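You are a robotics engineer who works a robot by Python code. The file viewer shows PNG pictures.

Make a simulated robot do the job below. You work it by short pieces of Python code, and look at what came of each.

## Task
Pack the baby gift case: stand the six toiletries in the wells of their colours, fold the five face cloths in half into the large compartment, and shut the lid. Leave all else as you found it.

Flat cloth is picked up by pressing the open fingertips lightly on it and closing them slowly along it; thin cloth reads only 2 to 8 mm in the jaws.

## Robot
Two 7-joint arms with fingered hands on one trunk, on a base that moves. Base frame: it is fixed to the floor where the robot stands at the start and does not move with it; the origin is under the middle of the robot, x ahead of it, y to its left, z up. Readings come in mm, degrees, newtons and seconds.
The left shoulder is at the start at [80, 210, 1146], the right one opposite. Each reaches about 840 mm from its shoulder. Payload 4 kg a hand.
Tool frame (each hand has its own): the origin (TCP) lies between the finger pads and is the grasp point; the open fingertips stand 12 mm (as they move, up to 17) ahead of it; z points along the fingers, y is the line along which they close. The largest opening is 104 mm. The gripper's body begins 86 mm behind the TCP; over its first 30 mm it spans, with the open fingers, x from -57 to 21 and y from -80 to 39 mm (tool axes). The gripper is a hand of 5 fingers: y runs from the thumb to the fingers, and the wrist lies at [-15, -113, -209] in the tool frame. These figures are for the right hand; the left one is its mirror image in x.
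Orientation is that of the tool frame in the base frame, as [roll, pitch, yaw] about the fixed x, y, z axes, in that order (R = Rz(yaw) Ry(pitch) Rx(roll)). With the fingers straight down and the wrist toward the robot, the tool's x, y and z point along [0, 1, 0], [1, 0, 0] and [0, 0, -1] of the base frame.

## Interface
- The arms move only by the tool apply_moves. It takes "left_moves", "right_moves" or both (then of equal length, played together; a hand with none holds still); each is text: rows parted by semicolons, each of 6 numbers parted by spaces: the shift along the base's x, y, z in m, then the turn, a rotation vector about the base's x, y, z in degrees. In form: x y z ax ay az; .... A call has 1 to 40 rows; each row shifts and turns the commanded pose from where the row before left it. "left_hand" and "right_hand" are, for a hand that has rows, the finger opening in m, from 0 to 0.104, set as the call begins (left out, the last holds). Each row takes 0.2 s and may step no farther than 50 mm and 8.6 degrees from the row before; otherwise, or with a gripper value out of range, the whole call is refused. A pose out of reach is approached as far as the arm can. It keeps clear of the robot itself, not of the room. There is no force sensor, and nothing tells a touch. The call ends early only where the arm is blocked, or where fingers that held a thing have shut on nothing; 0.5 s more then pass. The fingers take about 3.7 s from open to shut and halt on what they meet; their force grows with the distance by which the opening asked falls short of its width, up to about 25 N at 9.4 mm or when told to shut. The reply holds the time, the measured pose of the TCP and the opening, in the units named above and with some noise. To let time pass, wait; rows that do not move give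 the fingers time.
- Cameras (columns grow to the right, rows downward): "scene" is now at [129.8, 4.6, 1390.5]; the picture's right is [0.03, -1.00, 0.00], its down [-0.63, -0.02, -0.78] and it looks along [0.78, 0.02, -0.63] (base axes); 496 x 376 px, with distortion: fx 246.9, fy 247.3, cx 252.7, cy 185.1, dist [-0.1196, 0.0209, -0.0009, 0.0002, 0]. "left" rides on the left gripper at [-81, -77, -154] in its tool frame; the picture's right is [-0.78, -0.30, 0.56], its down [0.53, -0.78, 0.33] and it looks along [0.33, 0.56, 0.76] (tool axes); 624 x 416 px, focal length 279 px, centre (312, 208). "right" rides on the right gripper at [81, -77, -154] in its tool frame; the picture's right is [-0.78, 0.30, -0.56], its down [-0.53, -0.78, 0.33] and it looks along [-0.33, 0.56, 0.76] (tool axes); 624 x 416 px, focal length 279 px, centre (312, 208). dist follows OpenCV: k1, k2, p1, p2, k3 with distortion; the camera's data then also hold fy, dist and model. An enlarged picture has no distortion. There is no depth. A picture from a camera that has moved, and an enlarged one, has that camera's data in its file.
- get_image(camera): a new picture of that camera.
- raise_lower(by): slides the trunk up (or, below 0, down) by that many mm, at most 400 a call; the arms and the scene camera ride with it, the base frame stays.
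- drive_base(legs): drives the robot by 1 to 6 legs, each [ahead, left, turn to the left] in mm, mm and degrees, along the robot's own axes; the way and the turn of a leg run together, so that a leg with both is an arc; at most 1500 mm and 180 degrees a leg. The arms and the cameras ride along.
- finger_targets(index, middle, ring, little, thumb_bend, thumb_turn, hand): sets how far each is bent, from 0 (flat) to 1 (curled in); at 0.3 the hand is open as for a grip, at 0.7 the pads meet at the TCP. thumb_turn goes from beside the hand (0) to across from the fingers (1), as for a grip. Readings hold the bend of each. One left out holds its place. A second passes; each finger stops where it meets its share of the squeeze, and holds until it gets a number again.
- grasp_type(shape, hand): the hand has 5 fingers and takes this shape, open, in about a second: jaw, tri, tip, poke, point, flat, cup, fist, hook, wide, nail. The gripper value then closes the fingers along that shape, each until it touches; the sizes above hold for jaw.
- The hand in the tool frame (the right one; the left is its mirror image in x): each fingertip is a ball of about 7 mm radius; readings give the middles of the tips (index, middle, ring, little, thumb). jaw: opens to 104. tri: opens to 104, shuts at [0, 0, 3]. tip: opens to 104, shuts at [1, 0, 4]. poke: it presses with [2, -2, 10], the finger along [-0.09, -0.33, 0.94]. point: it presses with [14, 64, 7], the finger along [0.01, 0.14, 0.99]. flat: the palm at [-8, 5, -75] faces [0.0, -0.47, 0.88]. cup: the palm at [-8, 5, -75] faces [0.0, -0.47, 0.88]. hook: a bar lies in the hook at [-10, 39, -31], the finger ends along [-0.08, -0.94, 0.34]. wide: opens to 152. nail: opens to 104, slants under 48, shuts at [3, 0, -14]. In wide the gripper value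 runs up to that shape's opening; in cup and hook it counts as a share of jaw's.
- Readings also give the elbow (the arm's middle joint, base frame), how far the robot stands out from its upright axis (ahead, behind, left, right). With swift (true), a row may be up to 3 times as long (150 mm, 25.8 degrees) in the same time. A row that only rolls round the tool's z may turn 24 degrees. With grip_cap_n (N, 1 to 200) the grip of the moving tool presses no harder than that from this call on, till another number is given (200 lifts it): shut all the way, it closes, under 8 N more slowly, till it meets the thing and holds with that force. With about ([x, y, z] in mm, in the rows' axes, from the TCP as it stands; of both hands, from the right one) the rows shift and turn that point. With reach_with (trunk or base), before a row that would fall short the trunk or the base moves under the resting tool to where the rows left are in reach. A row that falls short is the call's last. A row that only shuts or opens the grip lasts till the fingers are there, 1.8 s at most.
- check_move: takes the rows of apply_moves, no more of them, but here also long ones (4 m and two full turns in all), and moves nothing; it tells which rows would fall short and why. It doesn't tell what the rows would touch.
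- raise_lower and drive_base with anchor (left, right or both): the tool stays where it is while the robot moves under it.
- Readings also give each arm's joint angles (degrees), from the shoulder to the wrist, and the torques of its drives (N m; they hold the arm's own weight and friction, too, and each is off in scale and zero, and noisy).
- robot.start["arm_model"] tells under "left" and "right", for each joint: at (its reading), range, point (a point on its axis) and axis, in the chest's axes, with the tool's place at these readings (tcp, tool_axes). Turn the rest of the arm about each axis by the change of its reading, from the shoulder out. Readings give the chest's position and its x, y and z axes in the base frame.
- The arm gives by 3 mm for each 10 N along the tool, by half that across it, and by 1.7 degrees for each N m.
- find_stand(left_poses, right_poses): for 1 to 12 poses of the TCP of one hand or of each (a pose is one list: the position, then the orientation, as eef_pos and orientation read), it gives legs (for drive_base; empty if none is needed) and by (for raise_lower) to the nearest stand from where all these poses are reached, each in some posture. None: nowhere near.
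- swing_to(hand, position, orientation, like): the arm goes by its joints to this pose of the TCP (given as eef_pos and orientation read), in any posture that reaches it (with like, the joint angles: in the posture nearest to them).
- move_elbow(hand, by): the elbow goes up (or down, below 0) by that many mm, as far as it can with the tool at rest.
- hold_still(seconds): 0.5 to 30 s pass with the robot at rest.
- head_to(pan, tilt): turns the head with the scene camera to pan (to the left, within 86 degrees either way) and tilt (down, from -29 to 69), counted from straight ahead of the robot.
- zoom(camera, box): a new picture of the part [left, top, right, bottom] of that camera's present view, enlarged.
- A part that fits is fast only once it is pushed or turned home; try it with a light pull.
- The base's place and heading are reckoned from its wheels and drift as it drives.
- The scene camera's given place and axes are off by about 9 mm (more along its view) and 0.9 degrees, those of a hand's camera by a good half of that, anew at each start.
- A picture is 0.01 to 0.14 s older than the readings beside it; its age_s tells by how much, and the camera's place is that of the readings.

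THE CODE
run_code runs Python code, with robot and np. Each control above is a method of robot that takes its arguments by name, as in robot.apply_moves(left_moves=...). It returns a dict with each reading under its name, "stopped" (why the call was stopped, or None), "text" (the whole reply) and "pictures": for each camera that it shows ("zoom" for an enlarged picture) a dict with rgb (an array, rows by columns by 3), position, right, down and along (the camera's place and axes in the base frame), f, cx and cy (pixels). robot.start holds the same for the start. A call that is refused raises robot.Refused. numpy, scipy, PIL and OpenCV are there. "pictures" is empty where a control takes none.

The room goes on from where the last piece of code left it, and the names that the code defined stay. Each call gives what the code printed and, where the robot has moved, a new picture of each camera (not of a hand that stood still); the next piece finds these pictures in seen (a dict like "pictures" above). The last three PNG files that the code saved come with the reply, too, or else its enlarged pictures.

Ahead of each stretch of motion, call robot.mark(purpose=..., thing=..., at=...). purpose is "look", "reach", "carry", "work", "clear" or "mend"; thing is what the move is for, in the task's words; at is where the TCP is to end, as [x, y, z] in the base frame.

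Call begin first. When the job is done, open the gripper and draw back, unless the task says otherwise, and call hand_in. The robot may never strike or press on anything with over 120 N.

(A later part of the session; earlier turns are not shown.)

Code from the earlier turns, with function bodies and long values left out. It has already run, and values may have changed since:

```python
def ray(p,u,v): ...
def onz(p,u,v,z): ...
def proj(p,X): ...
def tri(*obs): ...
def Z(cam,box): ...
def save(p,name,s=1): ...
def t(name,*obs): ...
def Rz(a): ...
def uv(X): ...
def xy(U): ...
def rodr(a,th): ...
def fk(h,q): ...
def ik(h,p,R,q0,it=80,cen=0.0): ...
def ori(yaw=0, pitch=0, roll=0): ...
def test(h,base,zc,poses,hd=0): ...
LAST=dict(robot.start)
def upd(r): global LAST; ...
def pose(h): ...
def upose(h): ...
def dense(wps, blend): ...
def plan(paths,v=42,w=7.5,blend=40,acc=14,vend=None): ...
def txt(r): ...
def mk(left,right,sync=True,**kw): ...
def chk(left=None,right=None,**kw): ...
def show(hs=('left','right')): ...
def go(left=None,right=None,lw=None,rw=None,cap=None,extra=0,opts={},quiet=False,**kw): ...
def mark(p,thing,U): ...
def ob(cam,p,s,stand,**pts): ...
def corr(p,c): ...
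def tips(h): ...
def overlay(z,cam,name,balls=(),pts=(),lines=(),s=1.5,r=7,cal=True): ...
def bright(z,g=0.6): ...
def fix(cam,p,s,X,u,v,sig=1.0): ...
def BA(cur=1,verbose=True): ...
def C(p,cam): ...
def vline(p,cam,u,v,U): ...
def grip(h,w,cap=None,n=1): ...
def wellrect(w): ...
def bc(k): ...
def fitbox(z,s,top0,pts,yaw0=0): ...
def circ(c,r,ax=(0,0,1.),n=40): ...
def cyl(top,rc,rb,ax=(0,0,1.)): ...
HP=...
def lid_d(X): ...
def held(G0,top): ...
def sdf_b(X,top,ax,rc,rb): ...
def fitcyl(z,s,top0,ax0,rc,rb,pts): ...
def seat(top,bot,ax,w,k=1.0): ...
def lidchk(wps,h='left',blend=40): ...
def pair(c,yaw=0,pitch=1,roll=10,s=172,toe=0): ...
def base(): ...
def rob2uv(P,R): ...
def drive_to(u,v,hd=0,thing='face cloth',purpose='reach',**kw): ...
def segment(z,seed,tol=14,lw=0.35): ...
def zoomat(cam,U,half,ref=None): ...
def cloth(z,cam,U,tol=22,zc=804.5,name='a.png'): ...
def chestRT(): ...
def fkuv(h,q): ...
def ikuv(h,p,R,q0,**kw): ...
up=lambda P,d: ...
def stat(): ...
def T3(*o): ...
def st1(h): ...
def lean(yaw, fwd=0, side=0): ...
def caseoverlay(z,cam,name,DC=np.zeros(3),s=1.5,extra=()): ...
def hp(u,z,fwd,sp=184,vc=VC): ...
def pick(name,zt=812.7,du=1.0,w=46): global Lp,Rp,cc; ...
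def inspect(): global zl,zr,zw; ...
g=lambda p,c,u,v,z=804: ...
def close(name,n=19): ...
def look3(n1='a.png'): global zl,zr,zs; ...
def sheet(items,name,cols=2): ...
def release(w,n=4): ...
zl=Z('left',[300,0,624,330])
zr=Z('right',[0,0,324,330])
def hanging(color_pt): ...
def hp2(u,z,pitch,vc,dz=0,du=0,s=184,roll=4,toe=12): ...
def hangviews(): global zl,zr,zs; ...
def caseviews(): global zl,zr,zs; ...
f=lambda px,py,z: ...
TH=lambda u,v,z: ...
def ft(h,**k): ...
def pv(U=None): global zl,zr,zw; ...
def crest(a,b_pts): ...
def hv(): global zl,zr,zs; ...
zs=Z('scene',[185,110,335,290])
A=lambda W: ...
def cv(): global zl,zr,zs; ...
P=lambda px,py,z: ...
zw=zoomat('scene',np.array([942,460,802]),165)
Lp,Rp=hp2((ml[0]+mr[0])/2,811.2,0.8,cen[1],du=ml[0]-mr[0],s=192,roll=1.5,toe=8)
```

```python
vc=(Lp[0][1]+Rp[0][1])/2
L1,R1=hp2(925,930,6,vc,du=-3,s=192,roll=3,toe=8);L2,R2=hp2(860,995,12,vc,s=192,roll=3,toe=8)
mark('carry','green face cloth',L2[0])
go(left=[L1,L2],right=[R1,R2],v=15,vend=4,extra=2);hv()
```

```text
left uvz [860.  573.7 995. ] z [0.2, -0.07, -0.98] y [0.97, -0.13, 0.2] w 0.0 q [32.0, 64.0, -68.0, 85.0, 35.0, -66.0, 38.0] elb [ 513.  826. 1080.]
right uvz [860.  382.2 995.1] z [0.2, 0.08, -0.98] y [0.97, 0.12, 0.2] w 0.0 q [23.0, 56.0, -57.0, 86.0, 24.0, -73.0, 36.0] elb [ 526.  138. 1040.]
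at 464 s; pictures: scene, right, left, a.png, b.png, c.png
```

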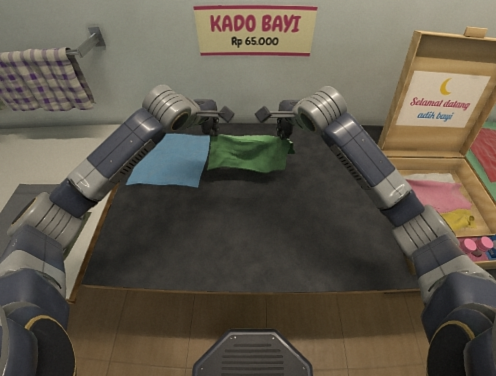

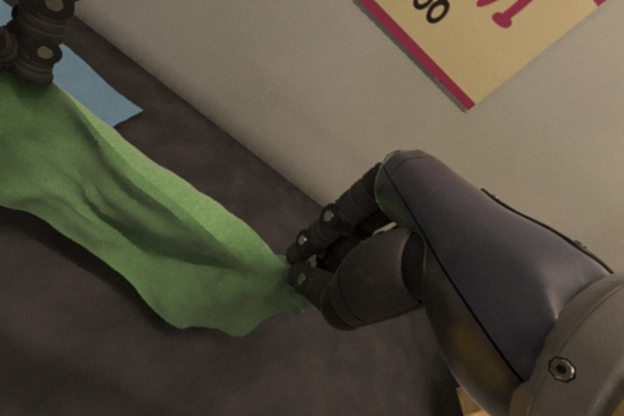

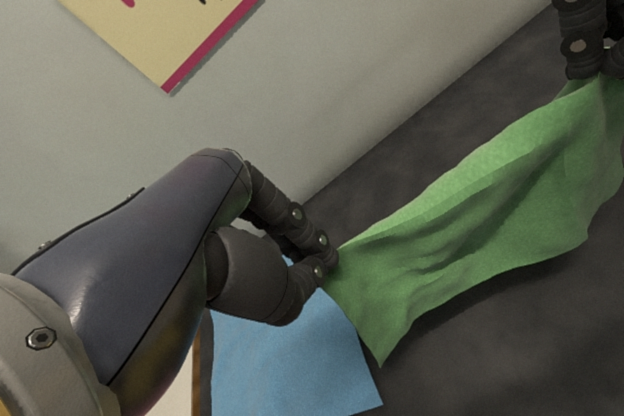

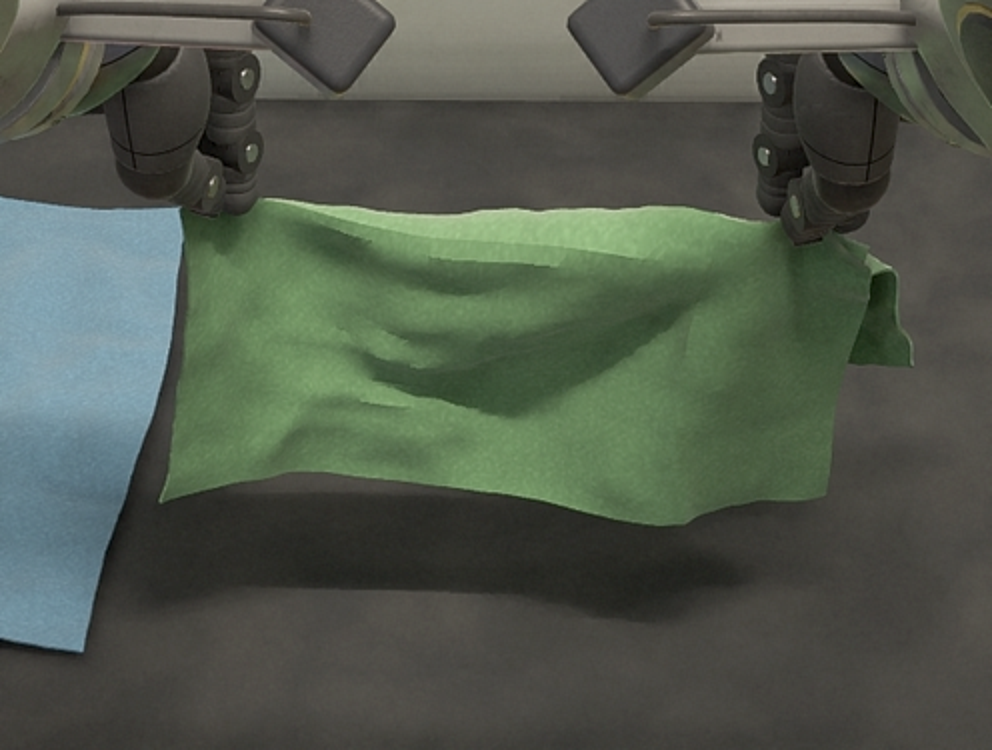

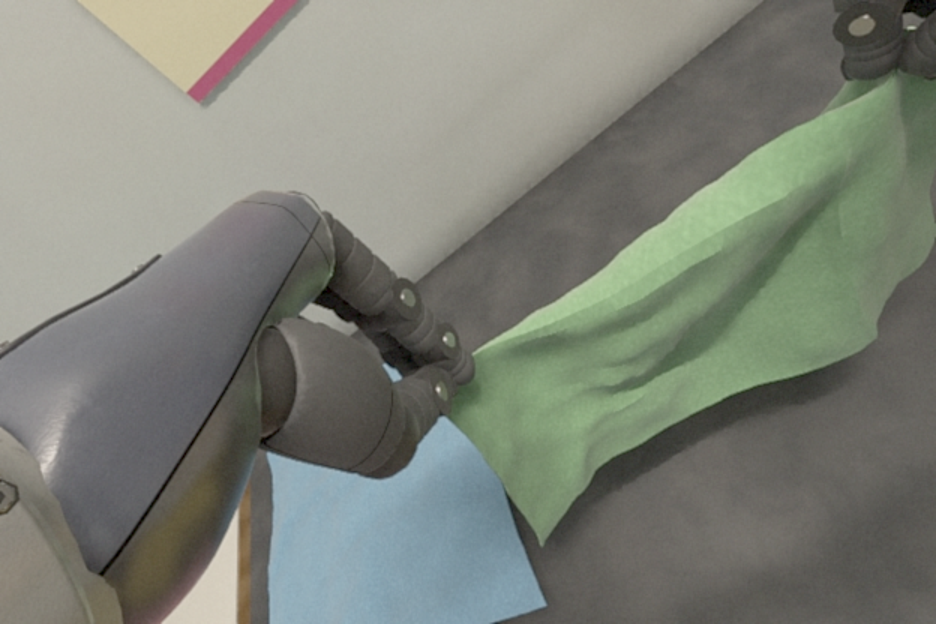

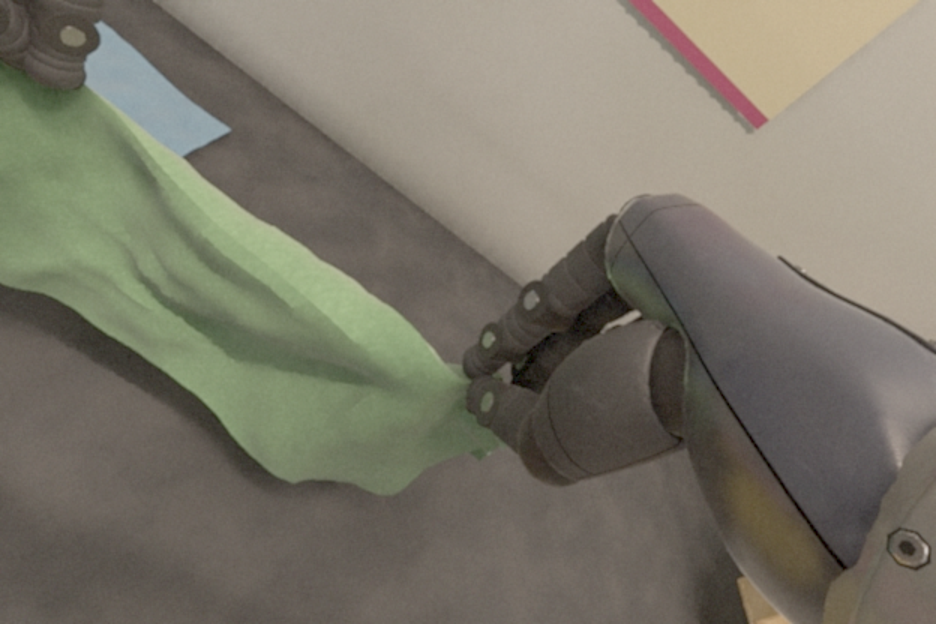

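```python
print('L near',T3((zs,'scene',2,161,503),(zl,'left',1.5,542,547)))
print('R near',T3((zs,'scene',2,827,495),(zr,'right',1.5,392,494)))
print('R far',T3((zs,'scene',2,913,367),(zr,'right',1.5,480,458)))
print('mid near',T3((zs,'scene',2,688,523),(zl,'left',1.5,876,337),(zr,'right',1.5,292,483)))
za=zoomat('scene',np.array([865,365,945]),60);save(bright(za,0.6),'a.png',1.6)
zd=zoomat('right',np.array([865,365,945]),50);save(bright(zd,0.5),'b.png',1.6)
```

```text
L near (array([818.2, 602.2, 884.4]), [0.2, 0.2])
R near (array([852.7, 363. , 854.4]), [0.1, 0.1])
R far (array([883.5, 333.2, 891.2]), [0.1, 0.1])
mid near (array([826.3, 416.6, 868.2]), [1.0, 0.1, 1.0])
at 464 s; pictures: a.png, b.png
```

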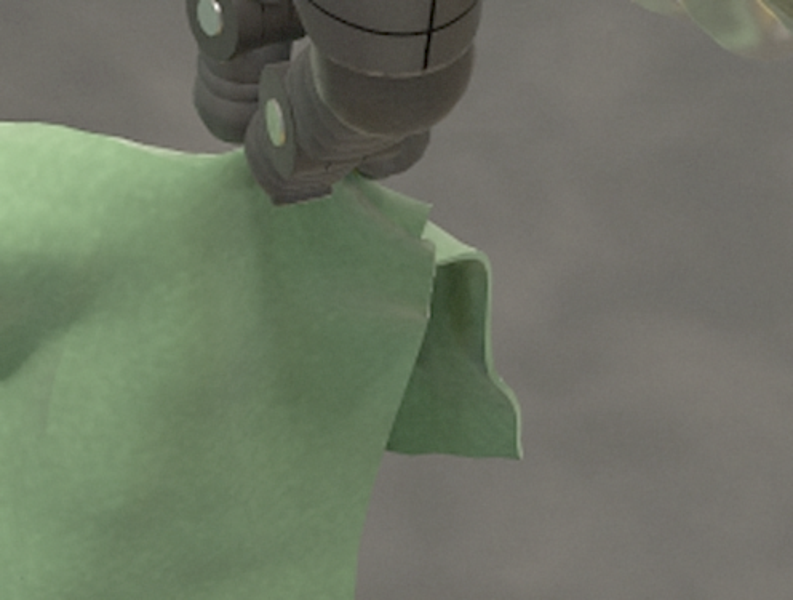

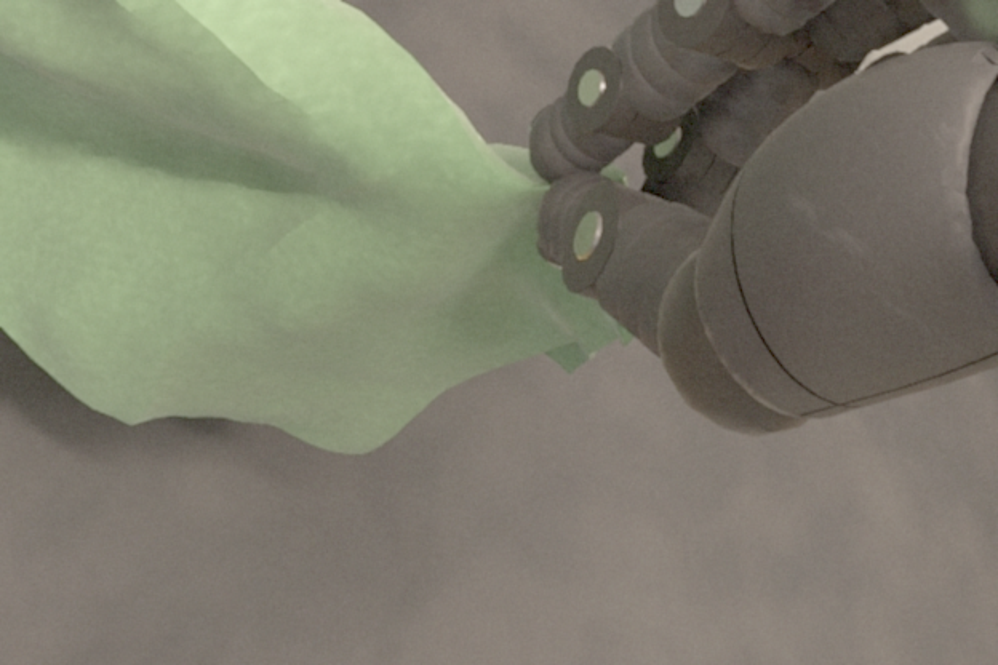

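```python
b,hd=base()
c=b+Rz(hd)@np.array([478,0,0]);L,R=pair((c[0],c[1],1048),yaw=hd,pitch=14,roll=3,s=192,toe=8)
mark('carry','green face cloth',np.array([704,-38,1048]))
go(left=[L],right=[R],v=18,quiet=True)
drive_to(226,-128,0,'green face cloth','carry');show()
hv();zs=Z('scene',[175,110,335,290]);save(bright(zs,0.8),'a.png',2)
```

```text
base (array([ 235.6, -134.2,    0. ]), 1.8000000000000007) None
left uvz [ 710.5  -20.7 1047.8] z [0.24, -0.08, -0.97] y [0.96, -0.09, 0.25] w 0.0 q [41.0, 60.0, -70.0, 124.0, 29.0, -90.0, 53.0] elb [ 484.  268. 1061.]
right uvz [ 717.  -212.9 1047.9] z [0.23, 0.09, -0.97] y [0.96, 0.15, 0.25] w 0.0 q [34.0, 50.0, -60.0, 123.0, 22.0, -96.0, 43.0] elb [ 503. -473. 1015.]
at 471 s; pictures: scene, right, left, b.png, c.png, a.png
```

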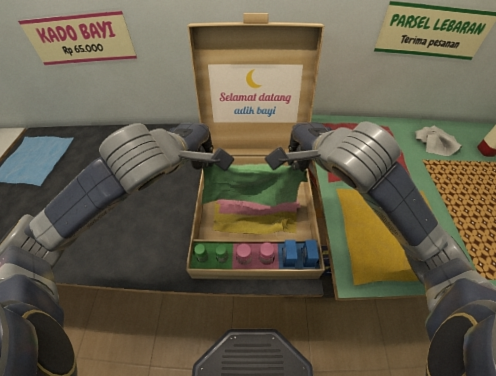

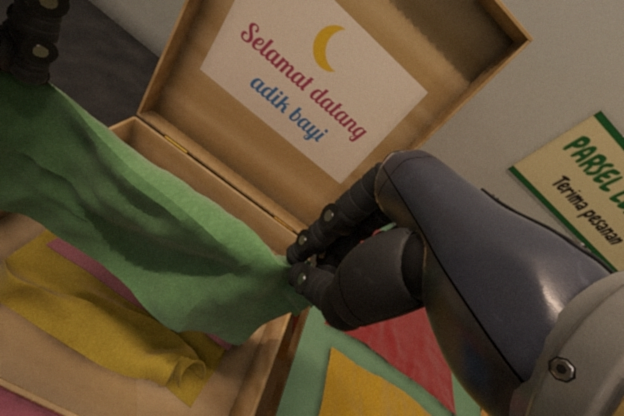

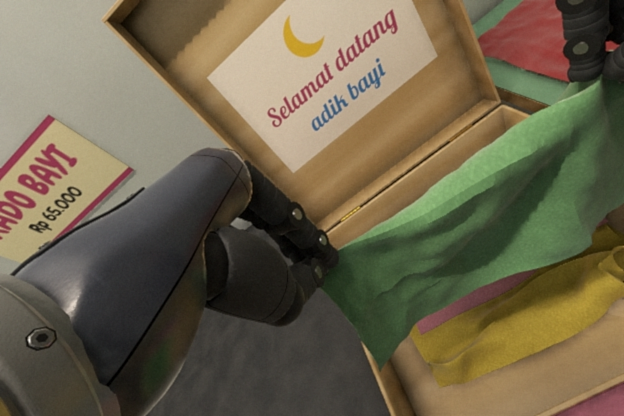

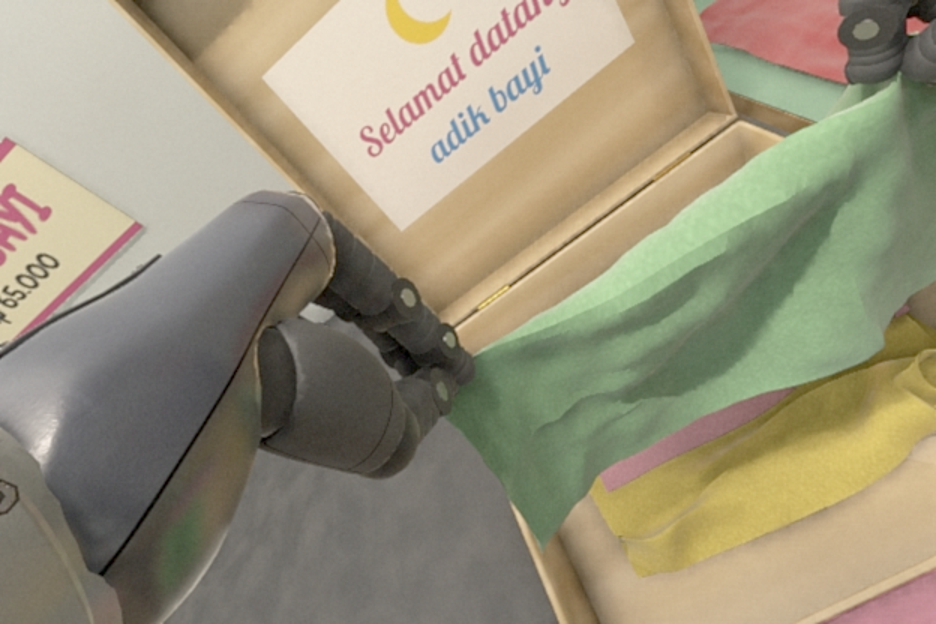

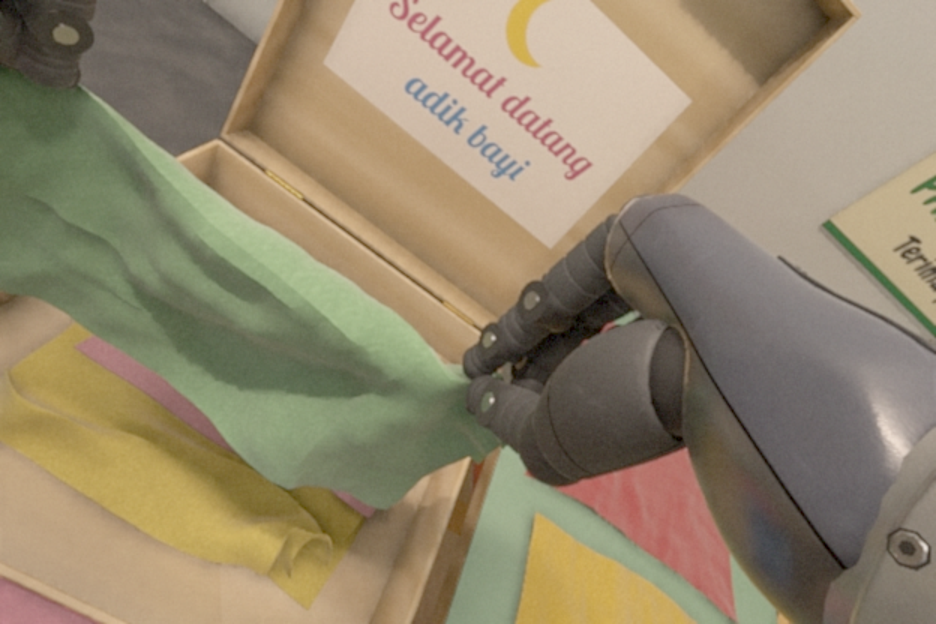

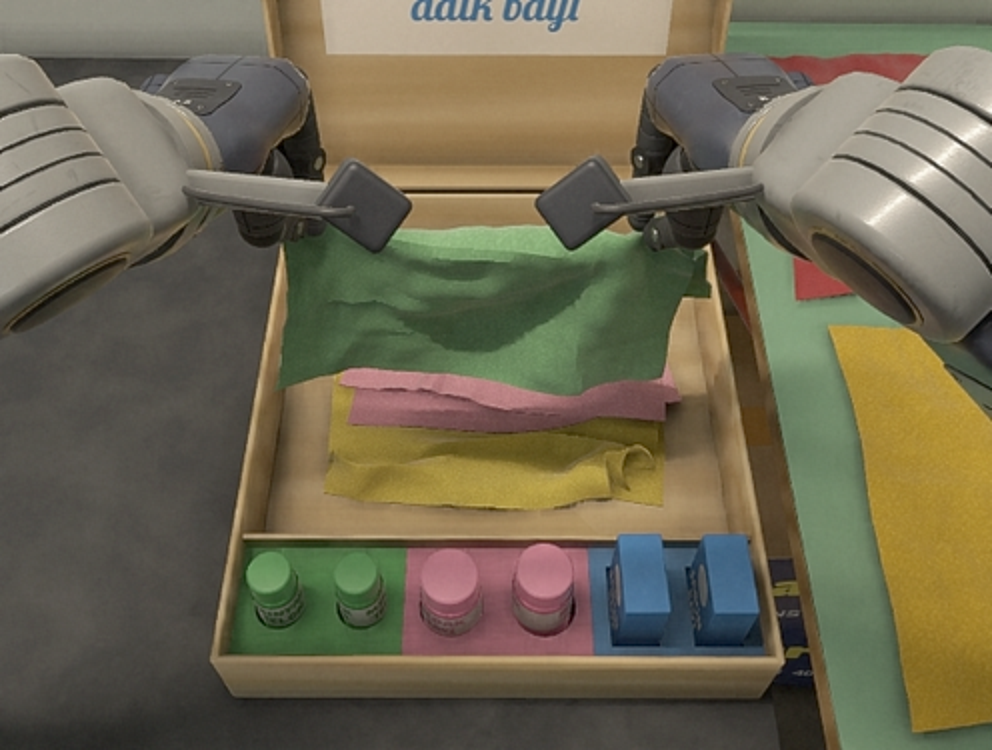

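```python
for nm,px,py,z in [('NL rim',211,658,865),('NR rim',783,662,865),('div L',243,537,855),('yel NL',324,494,807),('yel NR',663,507,807),('left rim inner',266,390,865),('right rim inner',731,390,865)]:
    print(nm,uv(onz(C(zs,'scene'),px/2,py/2,z)).round(1))
print('back-left inner (right cam)',uv(onz(C(zr,'right'),217/1.5,143/1.5,865)),'back-right (left cam)',uv(onz(C(zl,'left'),740/1.5,123/1.5,865)))
```

```text
NL rim [533.3  33.2 865. ]
NR rim [ 541.4 -294.9  865. ]
div L [612.9  31.2 855. ]
yel NL [668.8  -6.5 807. ]
yel NR [ 666.1 -243.8  807. ]
left rim inner [716.8  32.2 865. ]
right rim inner [ 726.6 -286.9  865. ]
back-left inner (right cam) [899.5  40.6 865. ] back-right (left cam) [ 911.5 -282.6  865. ]
at 471 s; pictures: none, as the robot has not moved
```

```python
Ls=A([((676,-29,990),ori(-8,10,-3)),((680,-29,953),ori(-8,8,-3)),((750,-29,888),ori(-8,4,-3)),((790,-29,856),ori(-8,0,-3)),((806,-29,848),ori(-8,-3,-3))])
Rs=A([((670,-221,990),ori(8,10,3)),((674,-221,953),ori(8,8,3)),((748,-221,888),ori(8,4,3)),((792,-221,856),ori(8,0,3)),((810,-221,848),ori(8,-3,3))])
mark('carry','green face cloth',Ls[-1][0])
go(left=Ls,right=Rs,v=15,vend=4);cv()
```

```text
left uvz [806.2 -28.6 848.5] z [-0.05, -0.05, -1.0] y [0.99, -0.14, -0.05] w 0.0 q [31.0, 54.0, -80.0, 81.0, 34.0, -64.0, 40.0] elb [ 498.  228. 1036.]
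right uvz [ 810.7 -219.8  848.2] z [-0.06, 0.04, -1.0] y [0.99, 0.14, -0.05] w 0.0 q [31.0, 45.0, -68.0, 83.0, 25.0, -69.0, 34.0] elb [ 492. -457.  996.]
at 476 s; pictures: scene, right, left, a.png, b.png, c.png
```

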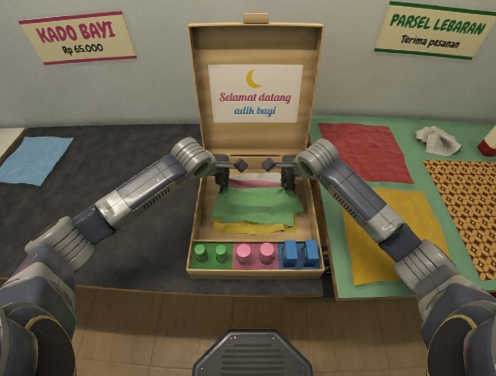

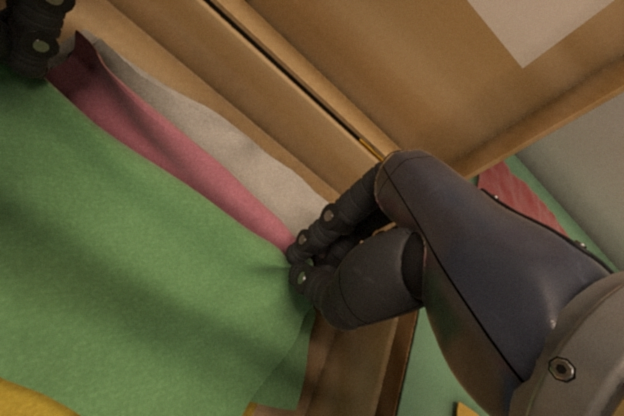

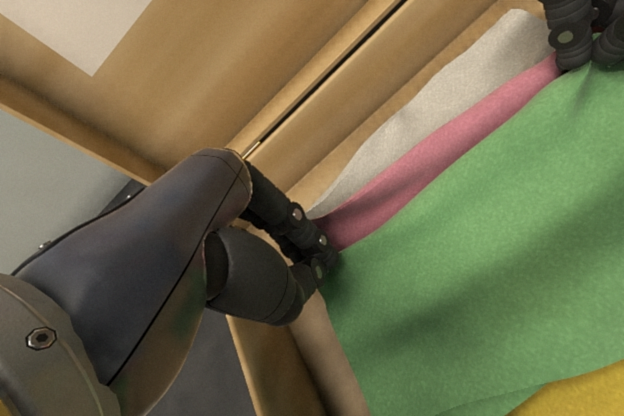

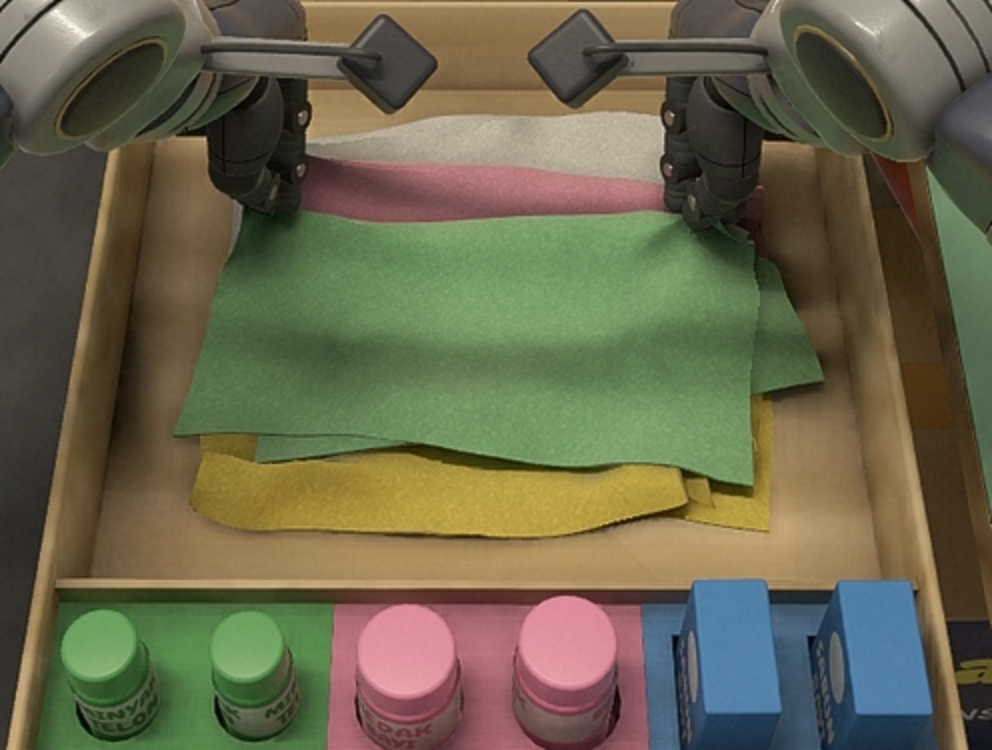

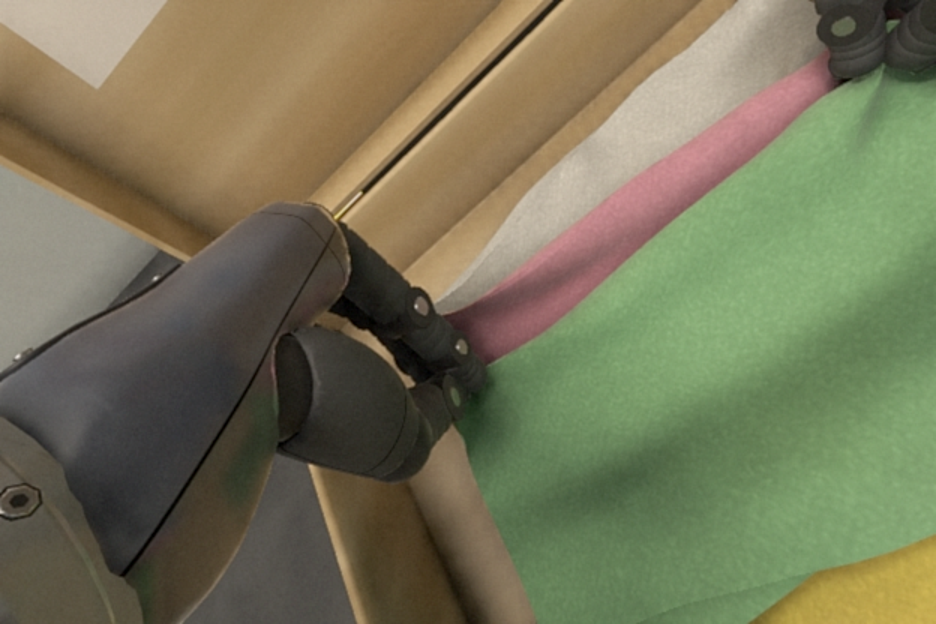

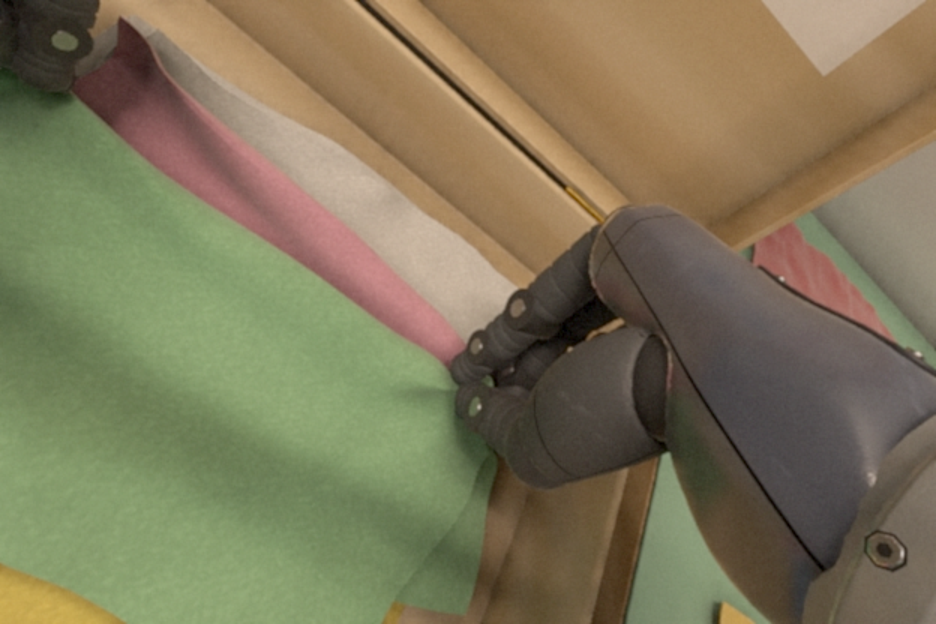

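```python
P=lambda px,py,z:uv(onz(C(zs,'scene'),px/2,py/2,z)).round(0)
print(P(173,435,810),P(257,461,815),P(752,486,825),P(823,380,808))
Lp=(np.array([806,-40,846.]),ori(0,-1,-3));Rp=(np.array([842,-229,846.]),ori(17,7,3))
lidchk([Rp],'right');print(np.linalg.norm(Lp[0]+Lp[1]@[-81,-77,-154]-Rp[0]-Rp[1]@[81,-77,-154]))
Q=Rp[0]+(np.array(HP)*[-1,1,1])@Rp[1].T;print(Q[Q[:,2]<880].min(0))
mark('work','green face cloth (line up its halves)',Rp[0])
go(left=[Lp],right=[Rp],v=6,vend=3);cv()
```

```text
[703.   6. 810.] [689. -32. 815.] [ 678. -235.  825.] [ 740. -273.  808.]
lid clearance 17 at [ 842. -229.  846.]
74.87163320372423
[ 802.4 -274.6  837.9]
left uvz [805.9 -39.3 845.5] z [-0.02, -0.05, -1.0] y [1.0, -0.0, -0.02] w 0.0 q [28.0, 52.0, -79.0, 82.0, 26.0, -68.0, 52.0] elb [ 500.  214. 1027.]
right uvz [ 841.7 -229.   845.9] z [0.1, 0.09, -0.99] y [0.95, 0.29, 0.12] w 0.0 q [37.0, 44.0, -70.0, 81.0, 29.0, -53.0, 22.0] elb [ 476. -472.  992.]
at 479 s; pictures: scene, right, left, a.png, b.png, c.png
```

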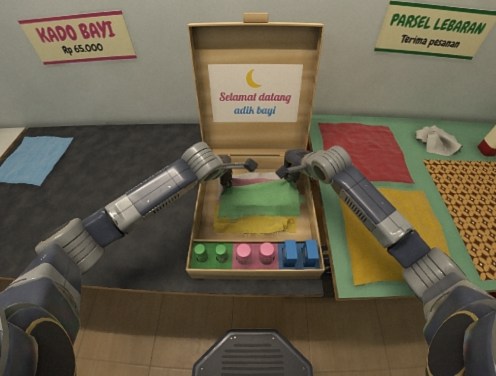

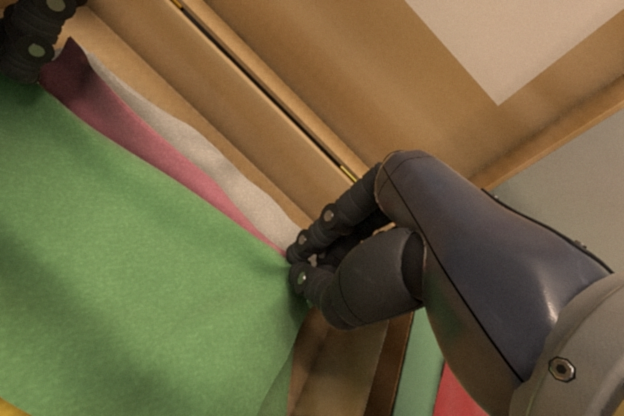

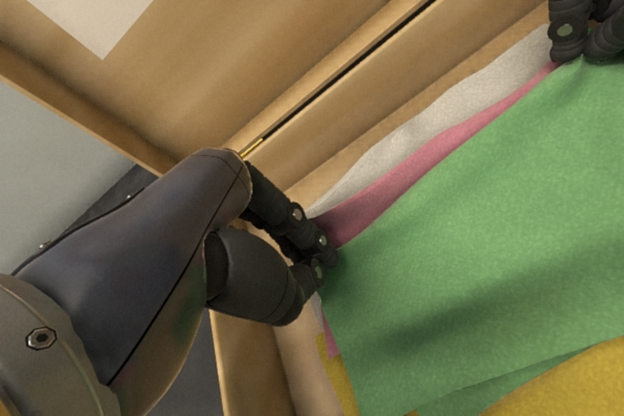

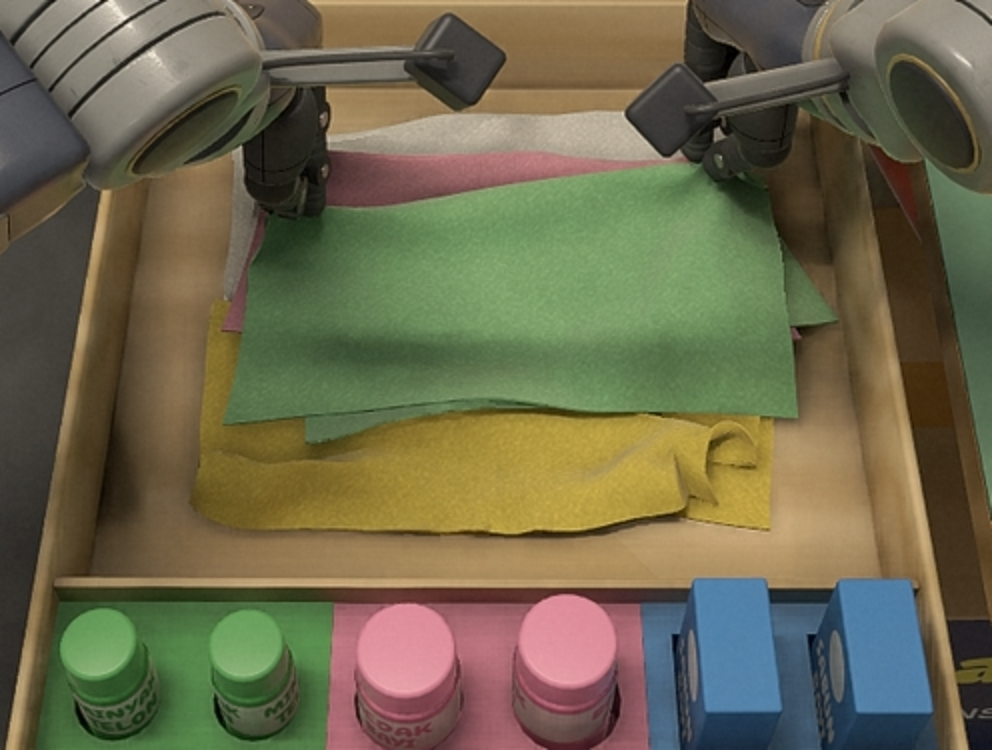

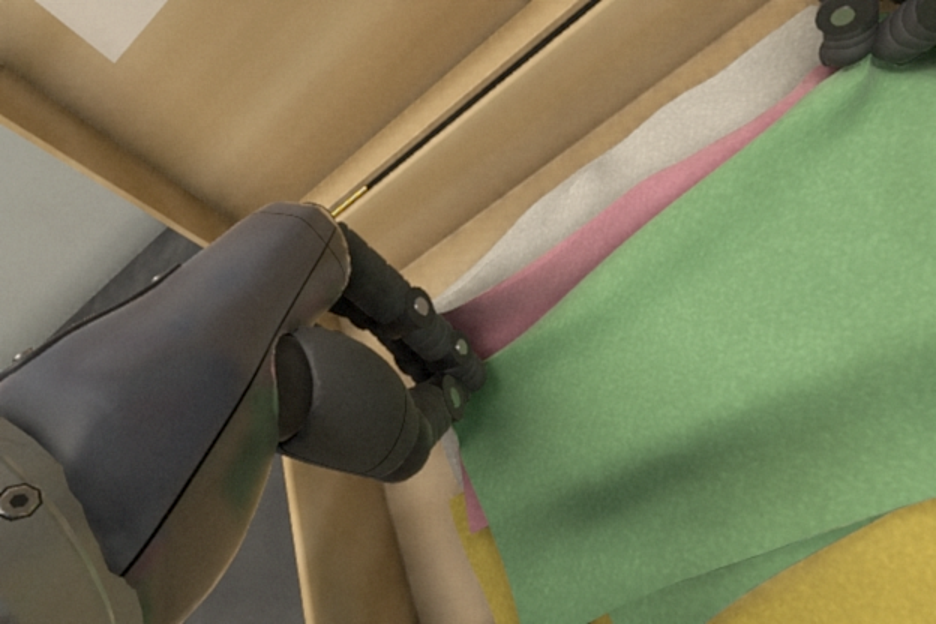

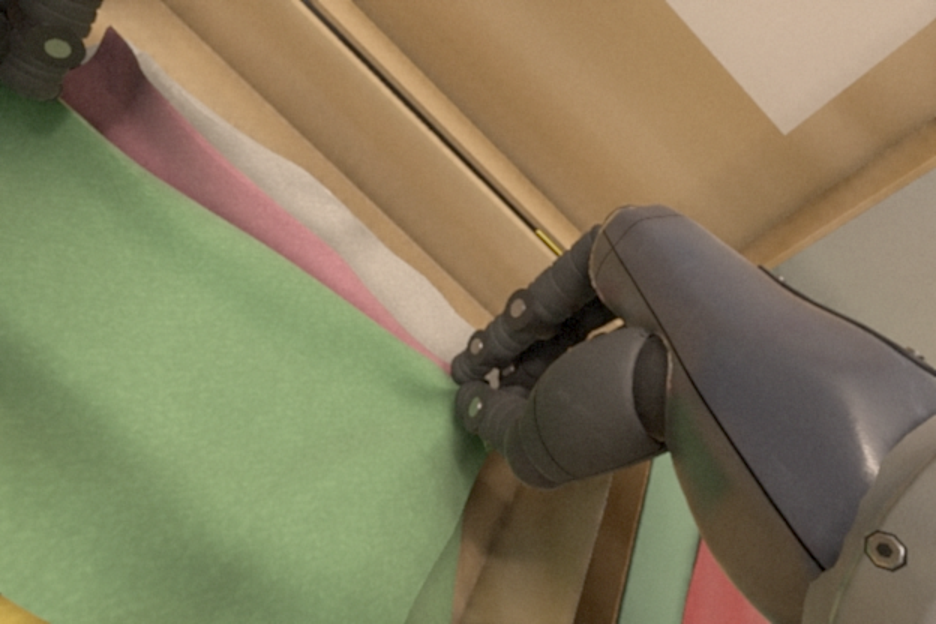

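```python
b,hd=base()
L1,R1=hp2(790,910,6,-132,du=-20,s=190,roll=3,toe=9);L2,R2=hp2(740,985,10,-130,s=191,roll=3,toe=8);L3,R3=hp2(700,1045,14,b[1]+10,s=192,roll=3,toe=8)
mark('mend','green face cloth (skewed fold)',np.array([700,340,1045]))
go(left=[L1,L2,L3],right=[R1,R2,R3],v=16,quiet=True)
zs=zoomat('scene',np.array([760,-134,815]),185);save(bright(zs,0.9),'b.png',2)
drive_to(226,240,0,'green face cloth (skewed fold)','mend');show()
m=(upose('left')[0]+upose('right')[0])/2
za=zoomat('scene',m-[0,0,70],170);save(bright(za,0.8),'a.png',2)
```

```text
base (array([222.4, 248.1,   0. ]), 0.3000000000000007) None
left uvz [ 692.   336.1 1044.5] z [0.23, -0.09, -0.97] y [0.96, -0.16, 0.24] w 0.0 q [41.0, 62.0, -72.0, 125.0, 30.0, -90.0, 54.0] elb [ 487.  640. 1067.]
right uvz [ 685.6  143.8 1045. ] z [0.23, 0.07, -0.97] y [0.97, 0.09, 0.24] w 0.0 q [36.0, 50.0, -63.0, 127.0, 21.0, -99.0, 46.0] elb [ 474. -110. 1014.]
at 487 s; pictures: scene, right, left, b.png, a.png
```

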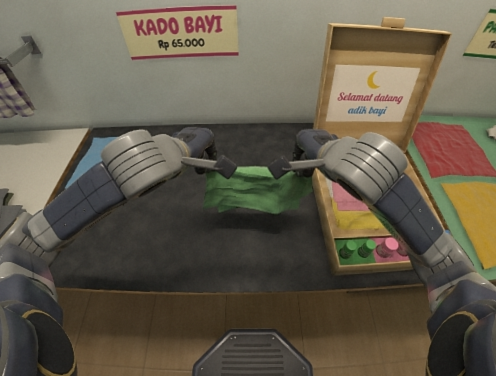

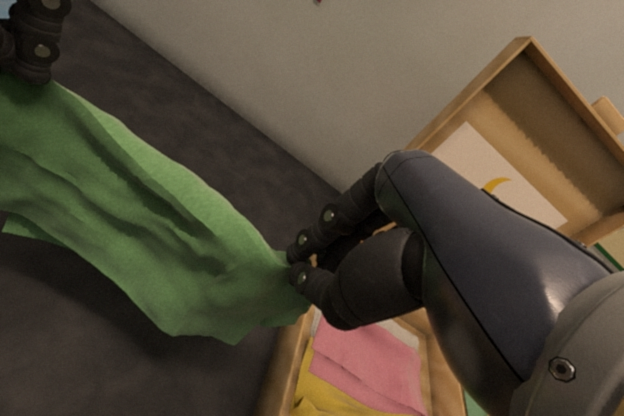

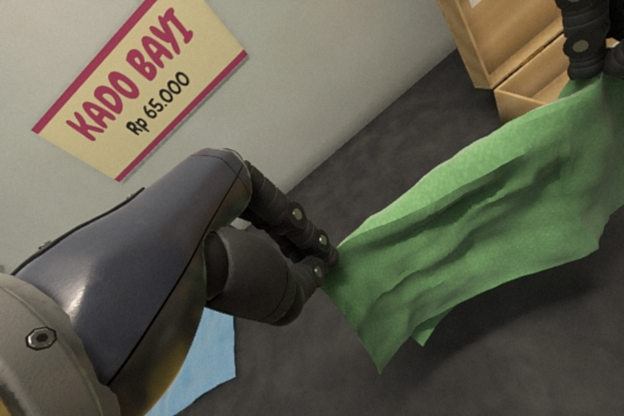

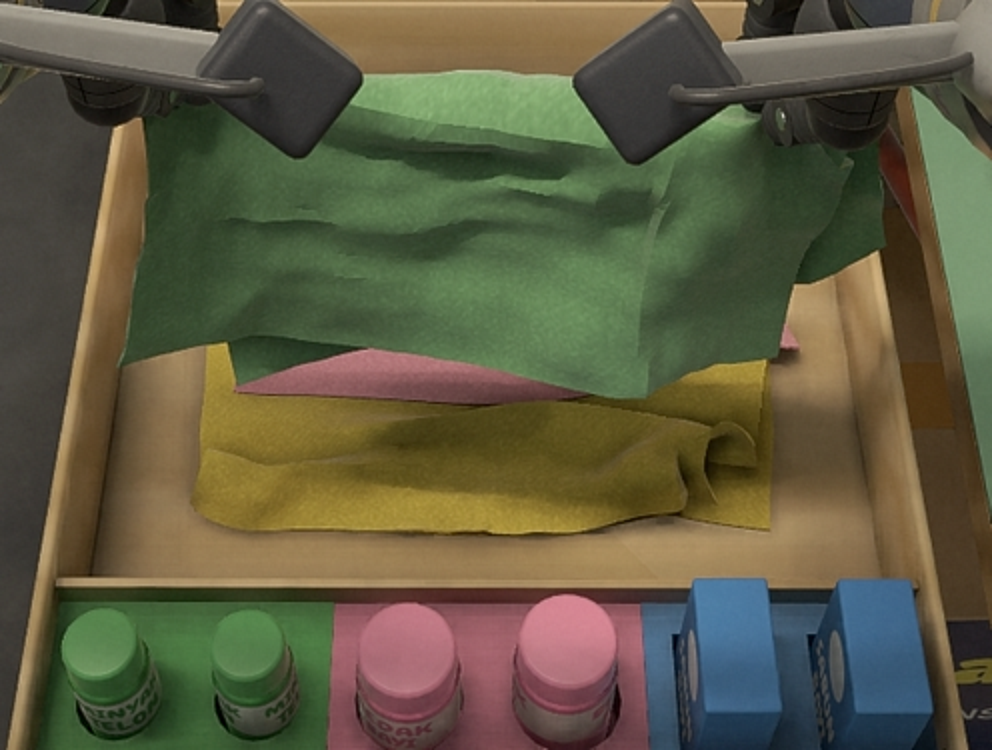

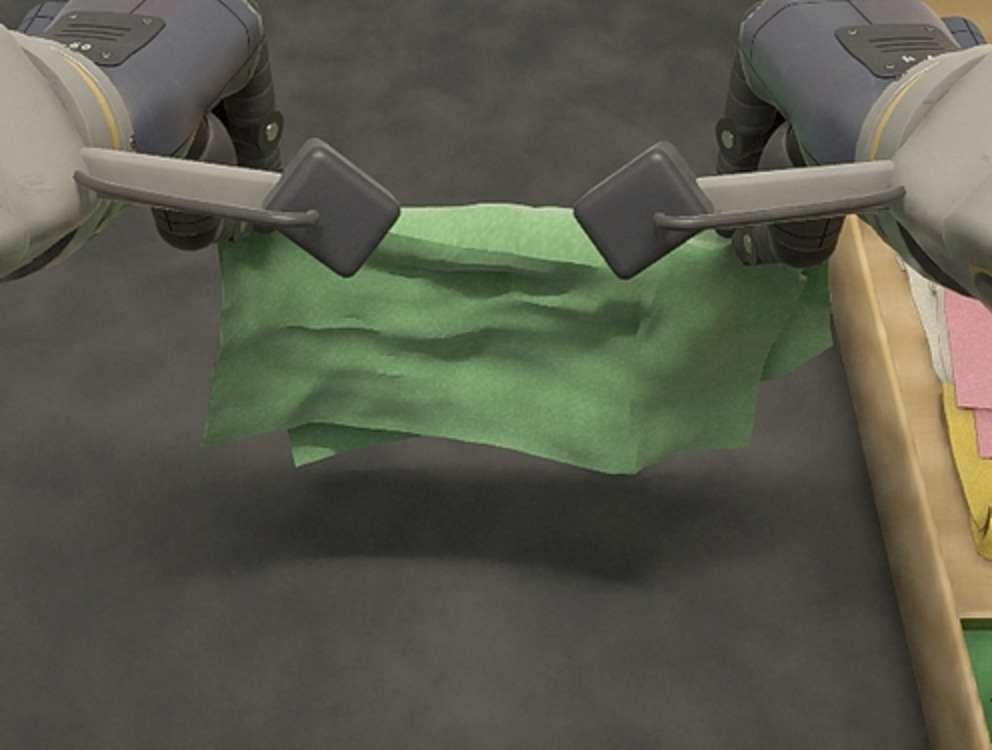

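```python
W=[hp2(650,990,10,255,s=192,roll=3,toe=8),hp2(650,942,8,255,s=192,roll=3,toe=8),hp2(720,872,4,255,s=192,roll=3,toe=8),hp2(765,836,1,255,s=192,roll=3,toe=8),hp2(790,822,0,255,s=192,roll=3,toe=8)]
mark('mend','green face cloth (skewed fold)',W[-1][1][0])
go(left=[w[0] for w in W],right=[w[1] for w in W],v=17,vend=4,quiet=True)
Lp,Rp=W[-1]
go(right=[Rp],rw=40,v=2,extra=5,quiet=True,sync=False)
go(right=[up(Rp,[-15,0,30])],v=10,quiet=True,sync=False)
pv(np.array([715,255,810]))
```

```text
at 494 s; pictures: scene, right, left, a.png, b.png, c.png
```

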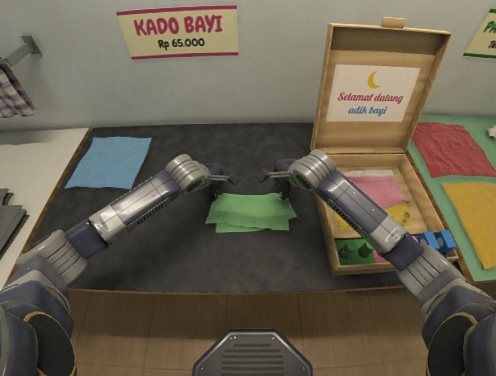

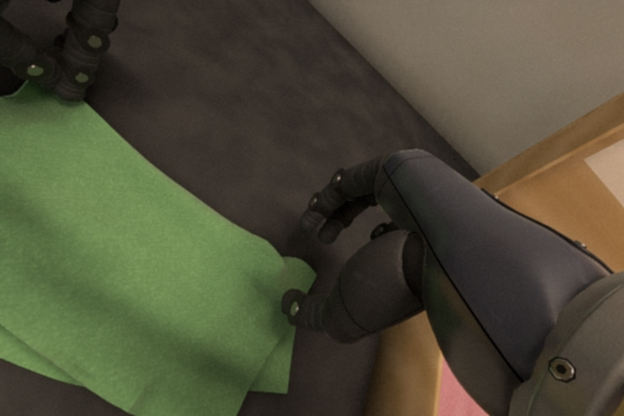

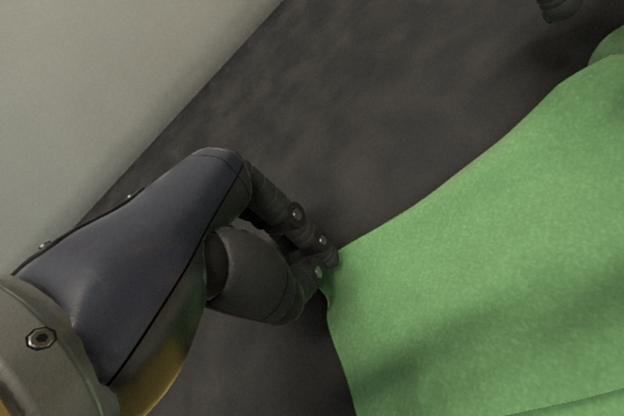

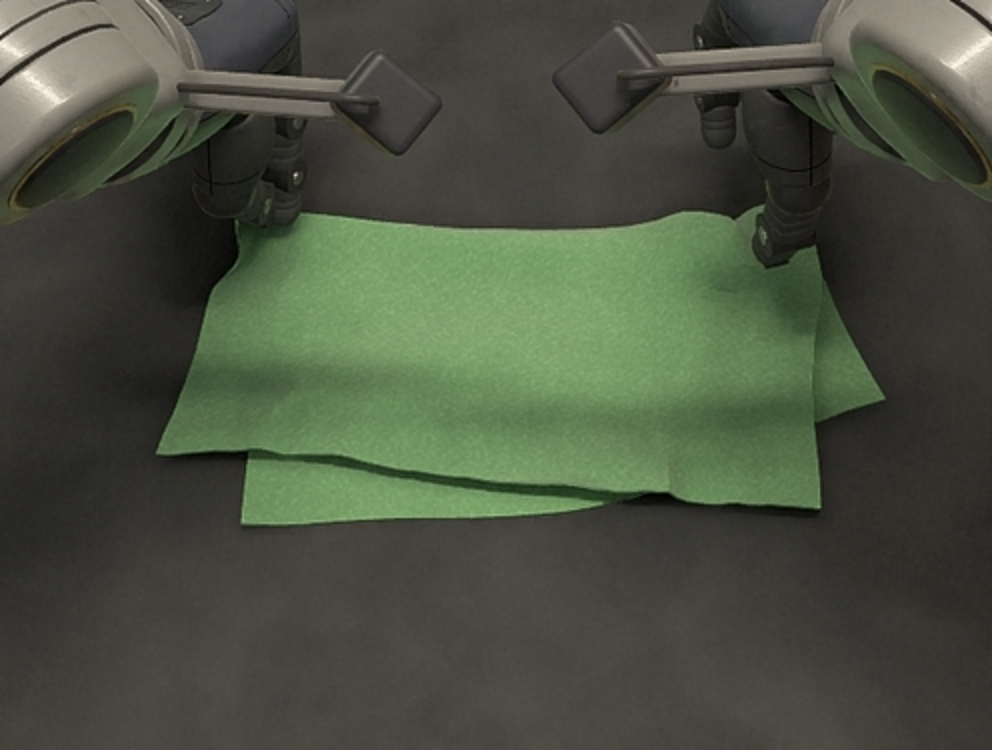

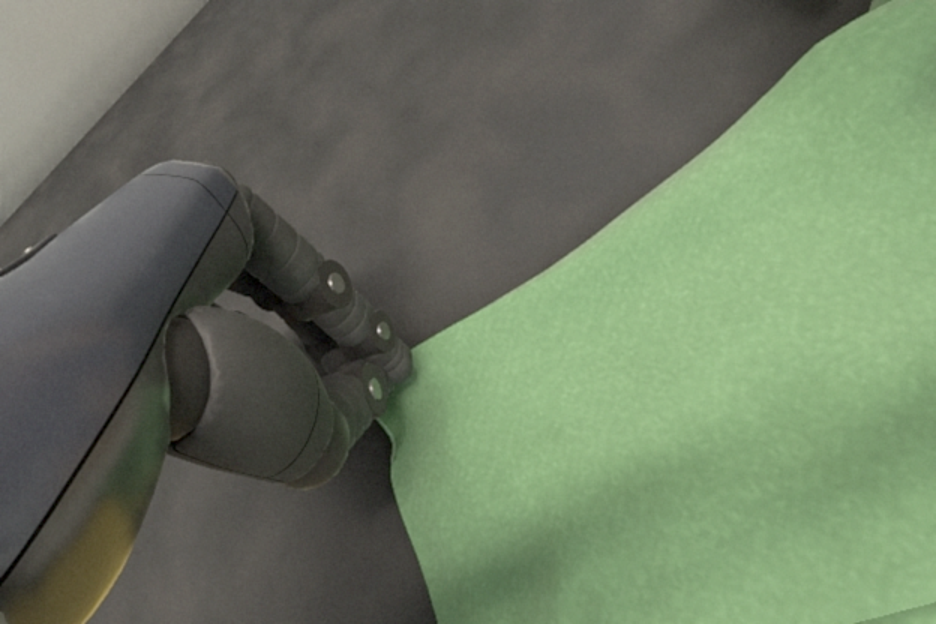

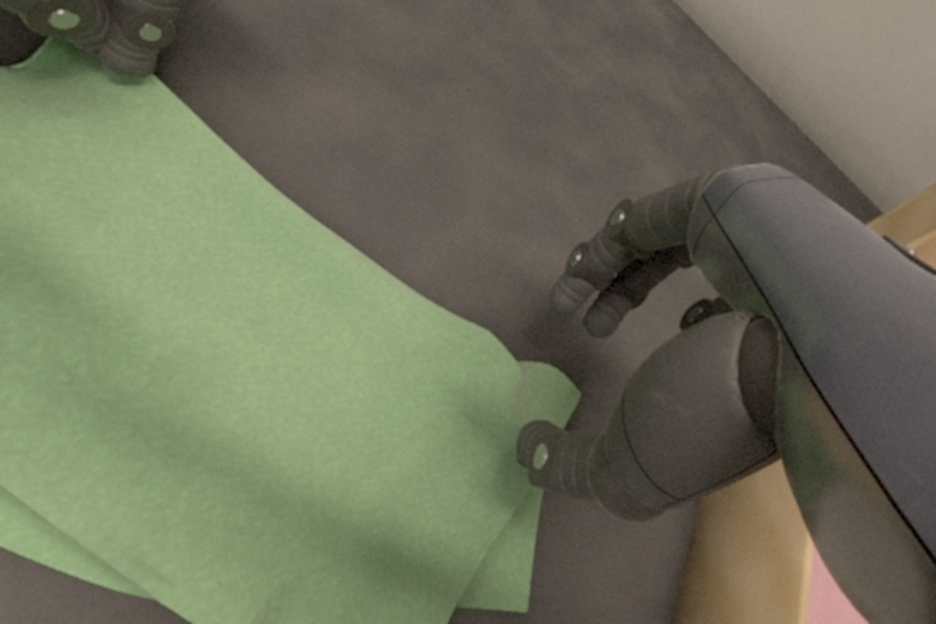

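```python
Pw=lambda px,py,z=805:uv(onz(C(zw,'scene'),px/2,py/2,z)).round(0)
for nm,a in dict(TL=(156,454),BL=(242,524),TR=(821,509),BR=(886,399),tedge_r=(760,504),tedge_m=(500,483),foldm=(500,229),fold_r=(690,212,815),fold_re=(812,215,810),side=(815,380)).items():print(nm,Pw(*a))
print(uv(onz(C(zr,'right'),580/1.5,395/1.5,808)),uv(onz(C(zr,'right'),520/1.5,362/1.5,812)),uv(onz(C(zr,'right'),485/1.5,328/1.5,815)))
za=zoomat('left',np.array([775,150,812]),60);save(bright(za,0.6),'a.png',1.6)
zd=zoomat('right',np.array([775,150,812]),50);save(bright(zd,0.6),'b.png',1.6)
```

```text
TL [684. 384. 805.]
BL [656. 349. 805.]
TR [661. 140. 805.]
BR [707. 111. 805.]
tedge_r [663. 162. 805.]
tedge_m [672. 256. 805.]
foldm [786. 257. 805.]
fold_r [787. 181. 815.]
fold_re [789. 132. 810.]
side [715. 137. 805.]
[792.2 131.7 808. ] [785.4 165.2 812. ] [786.8 186.5 815. ]
at 494 s; pictures: a.png, b.png
```

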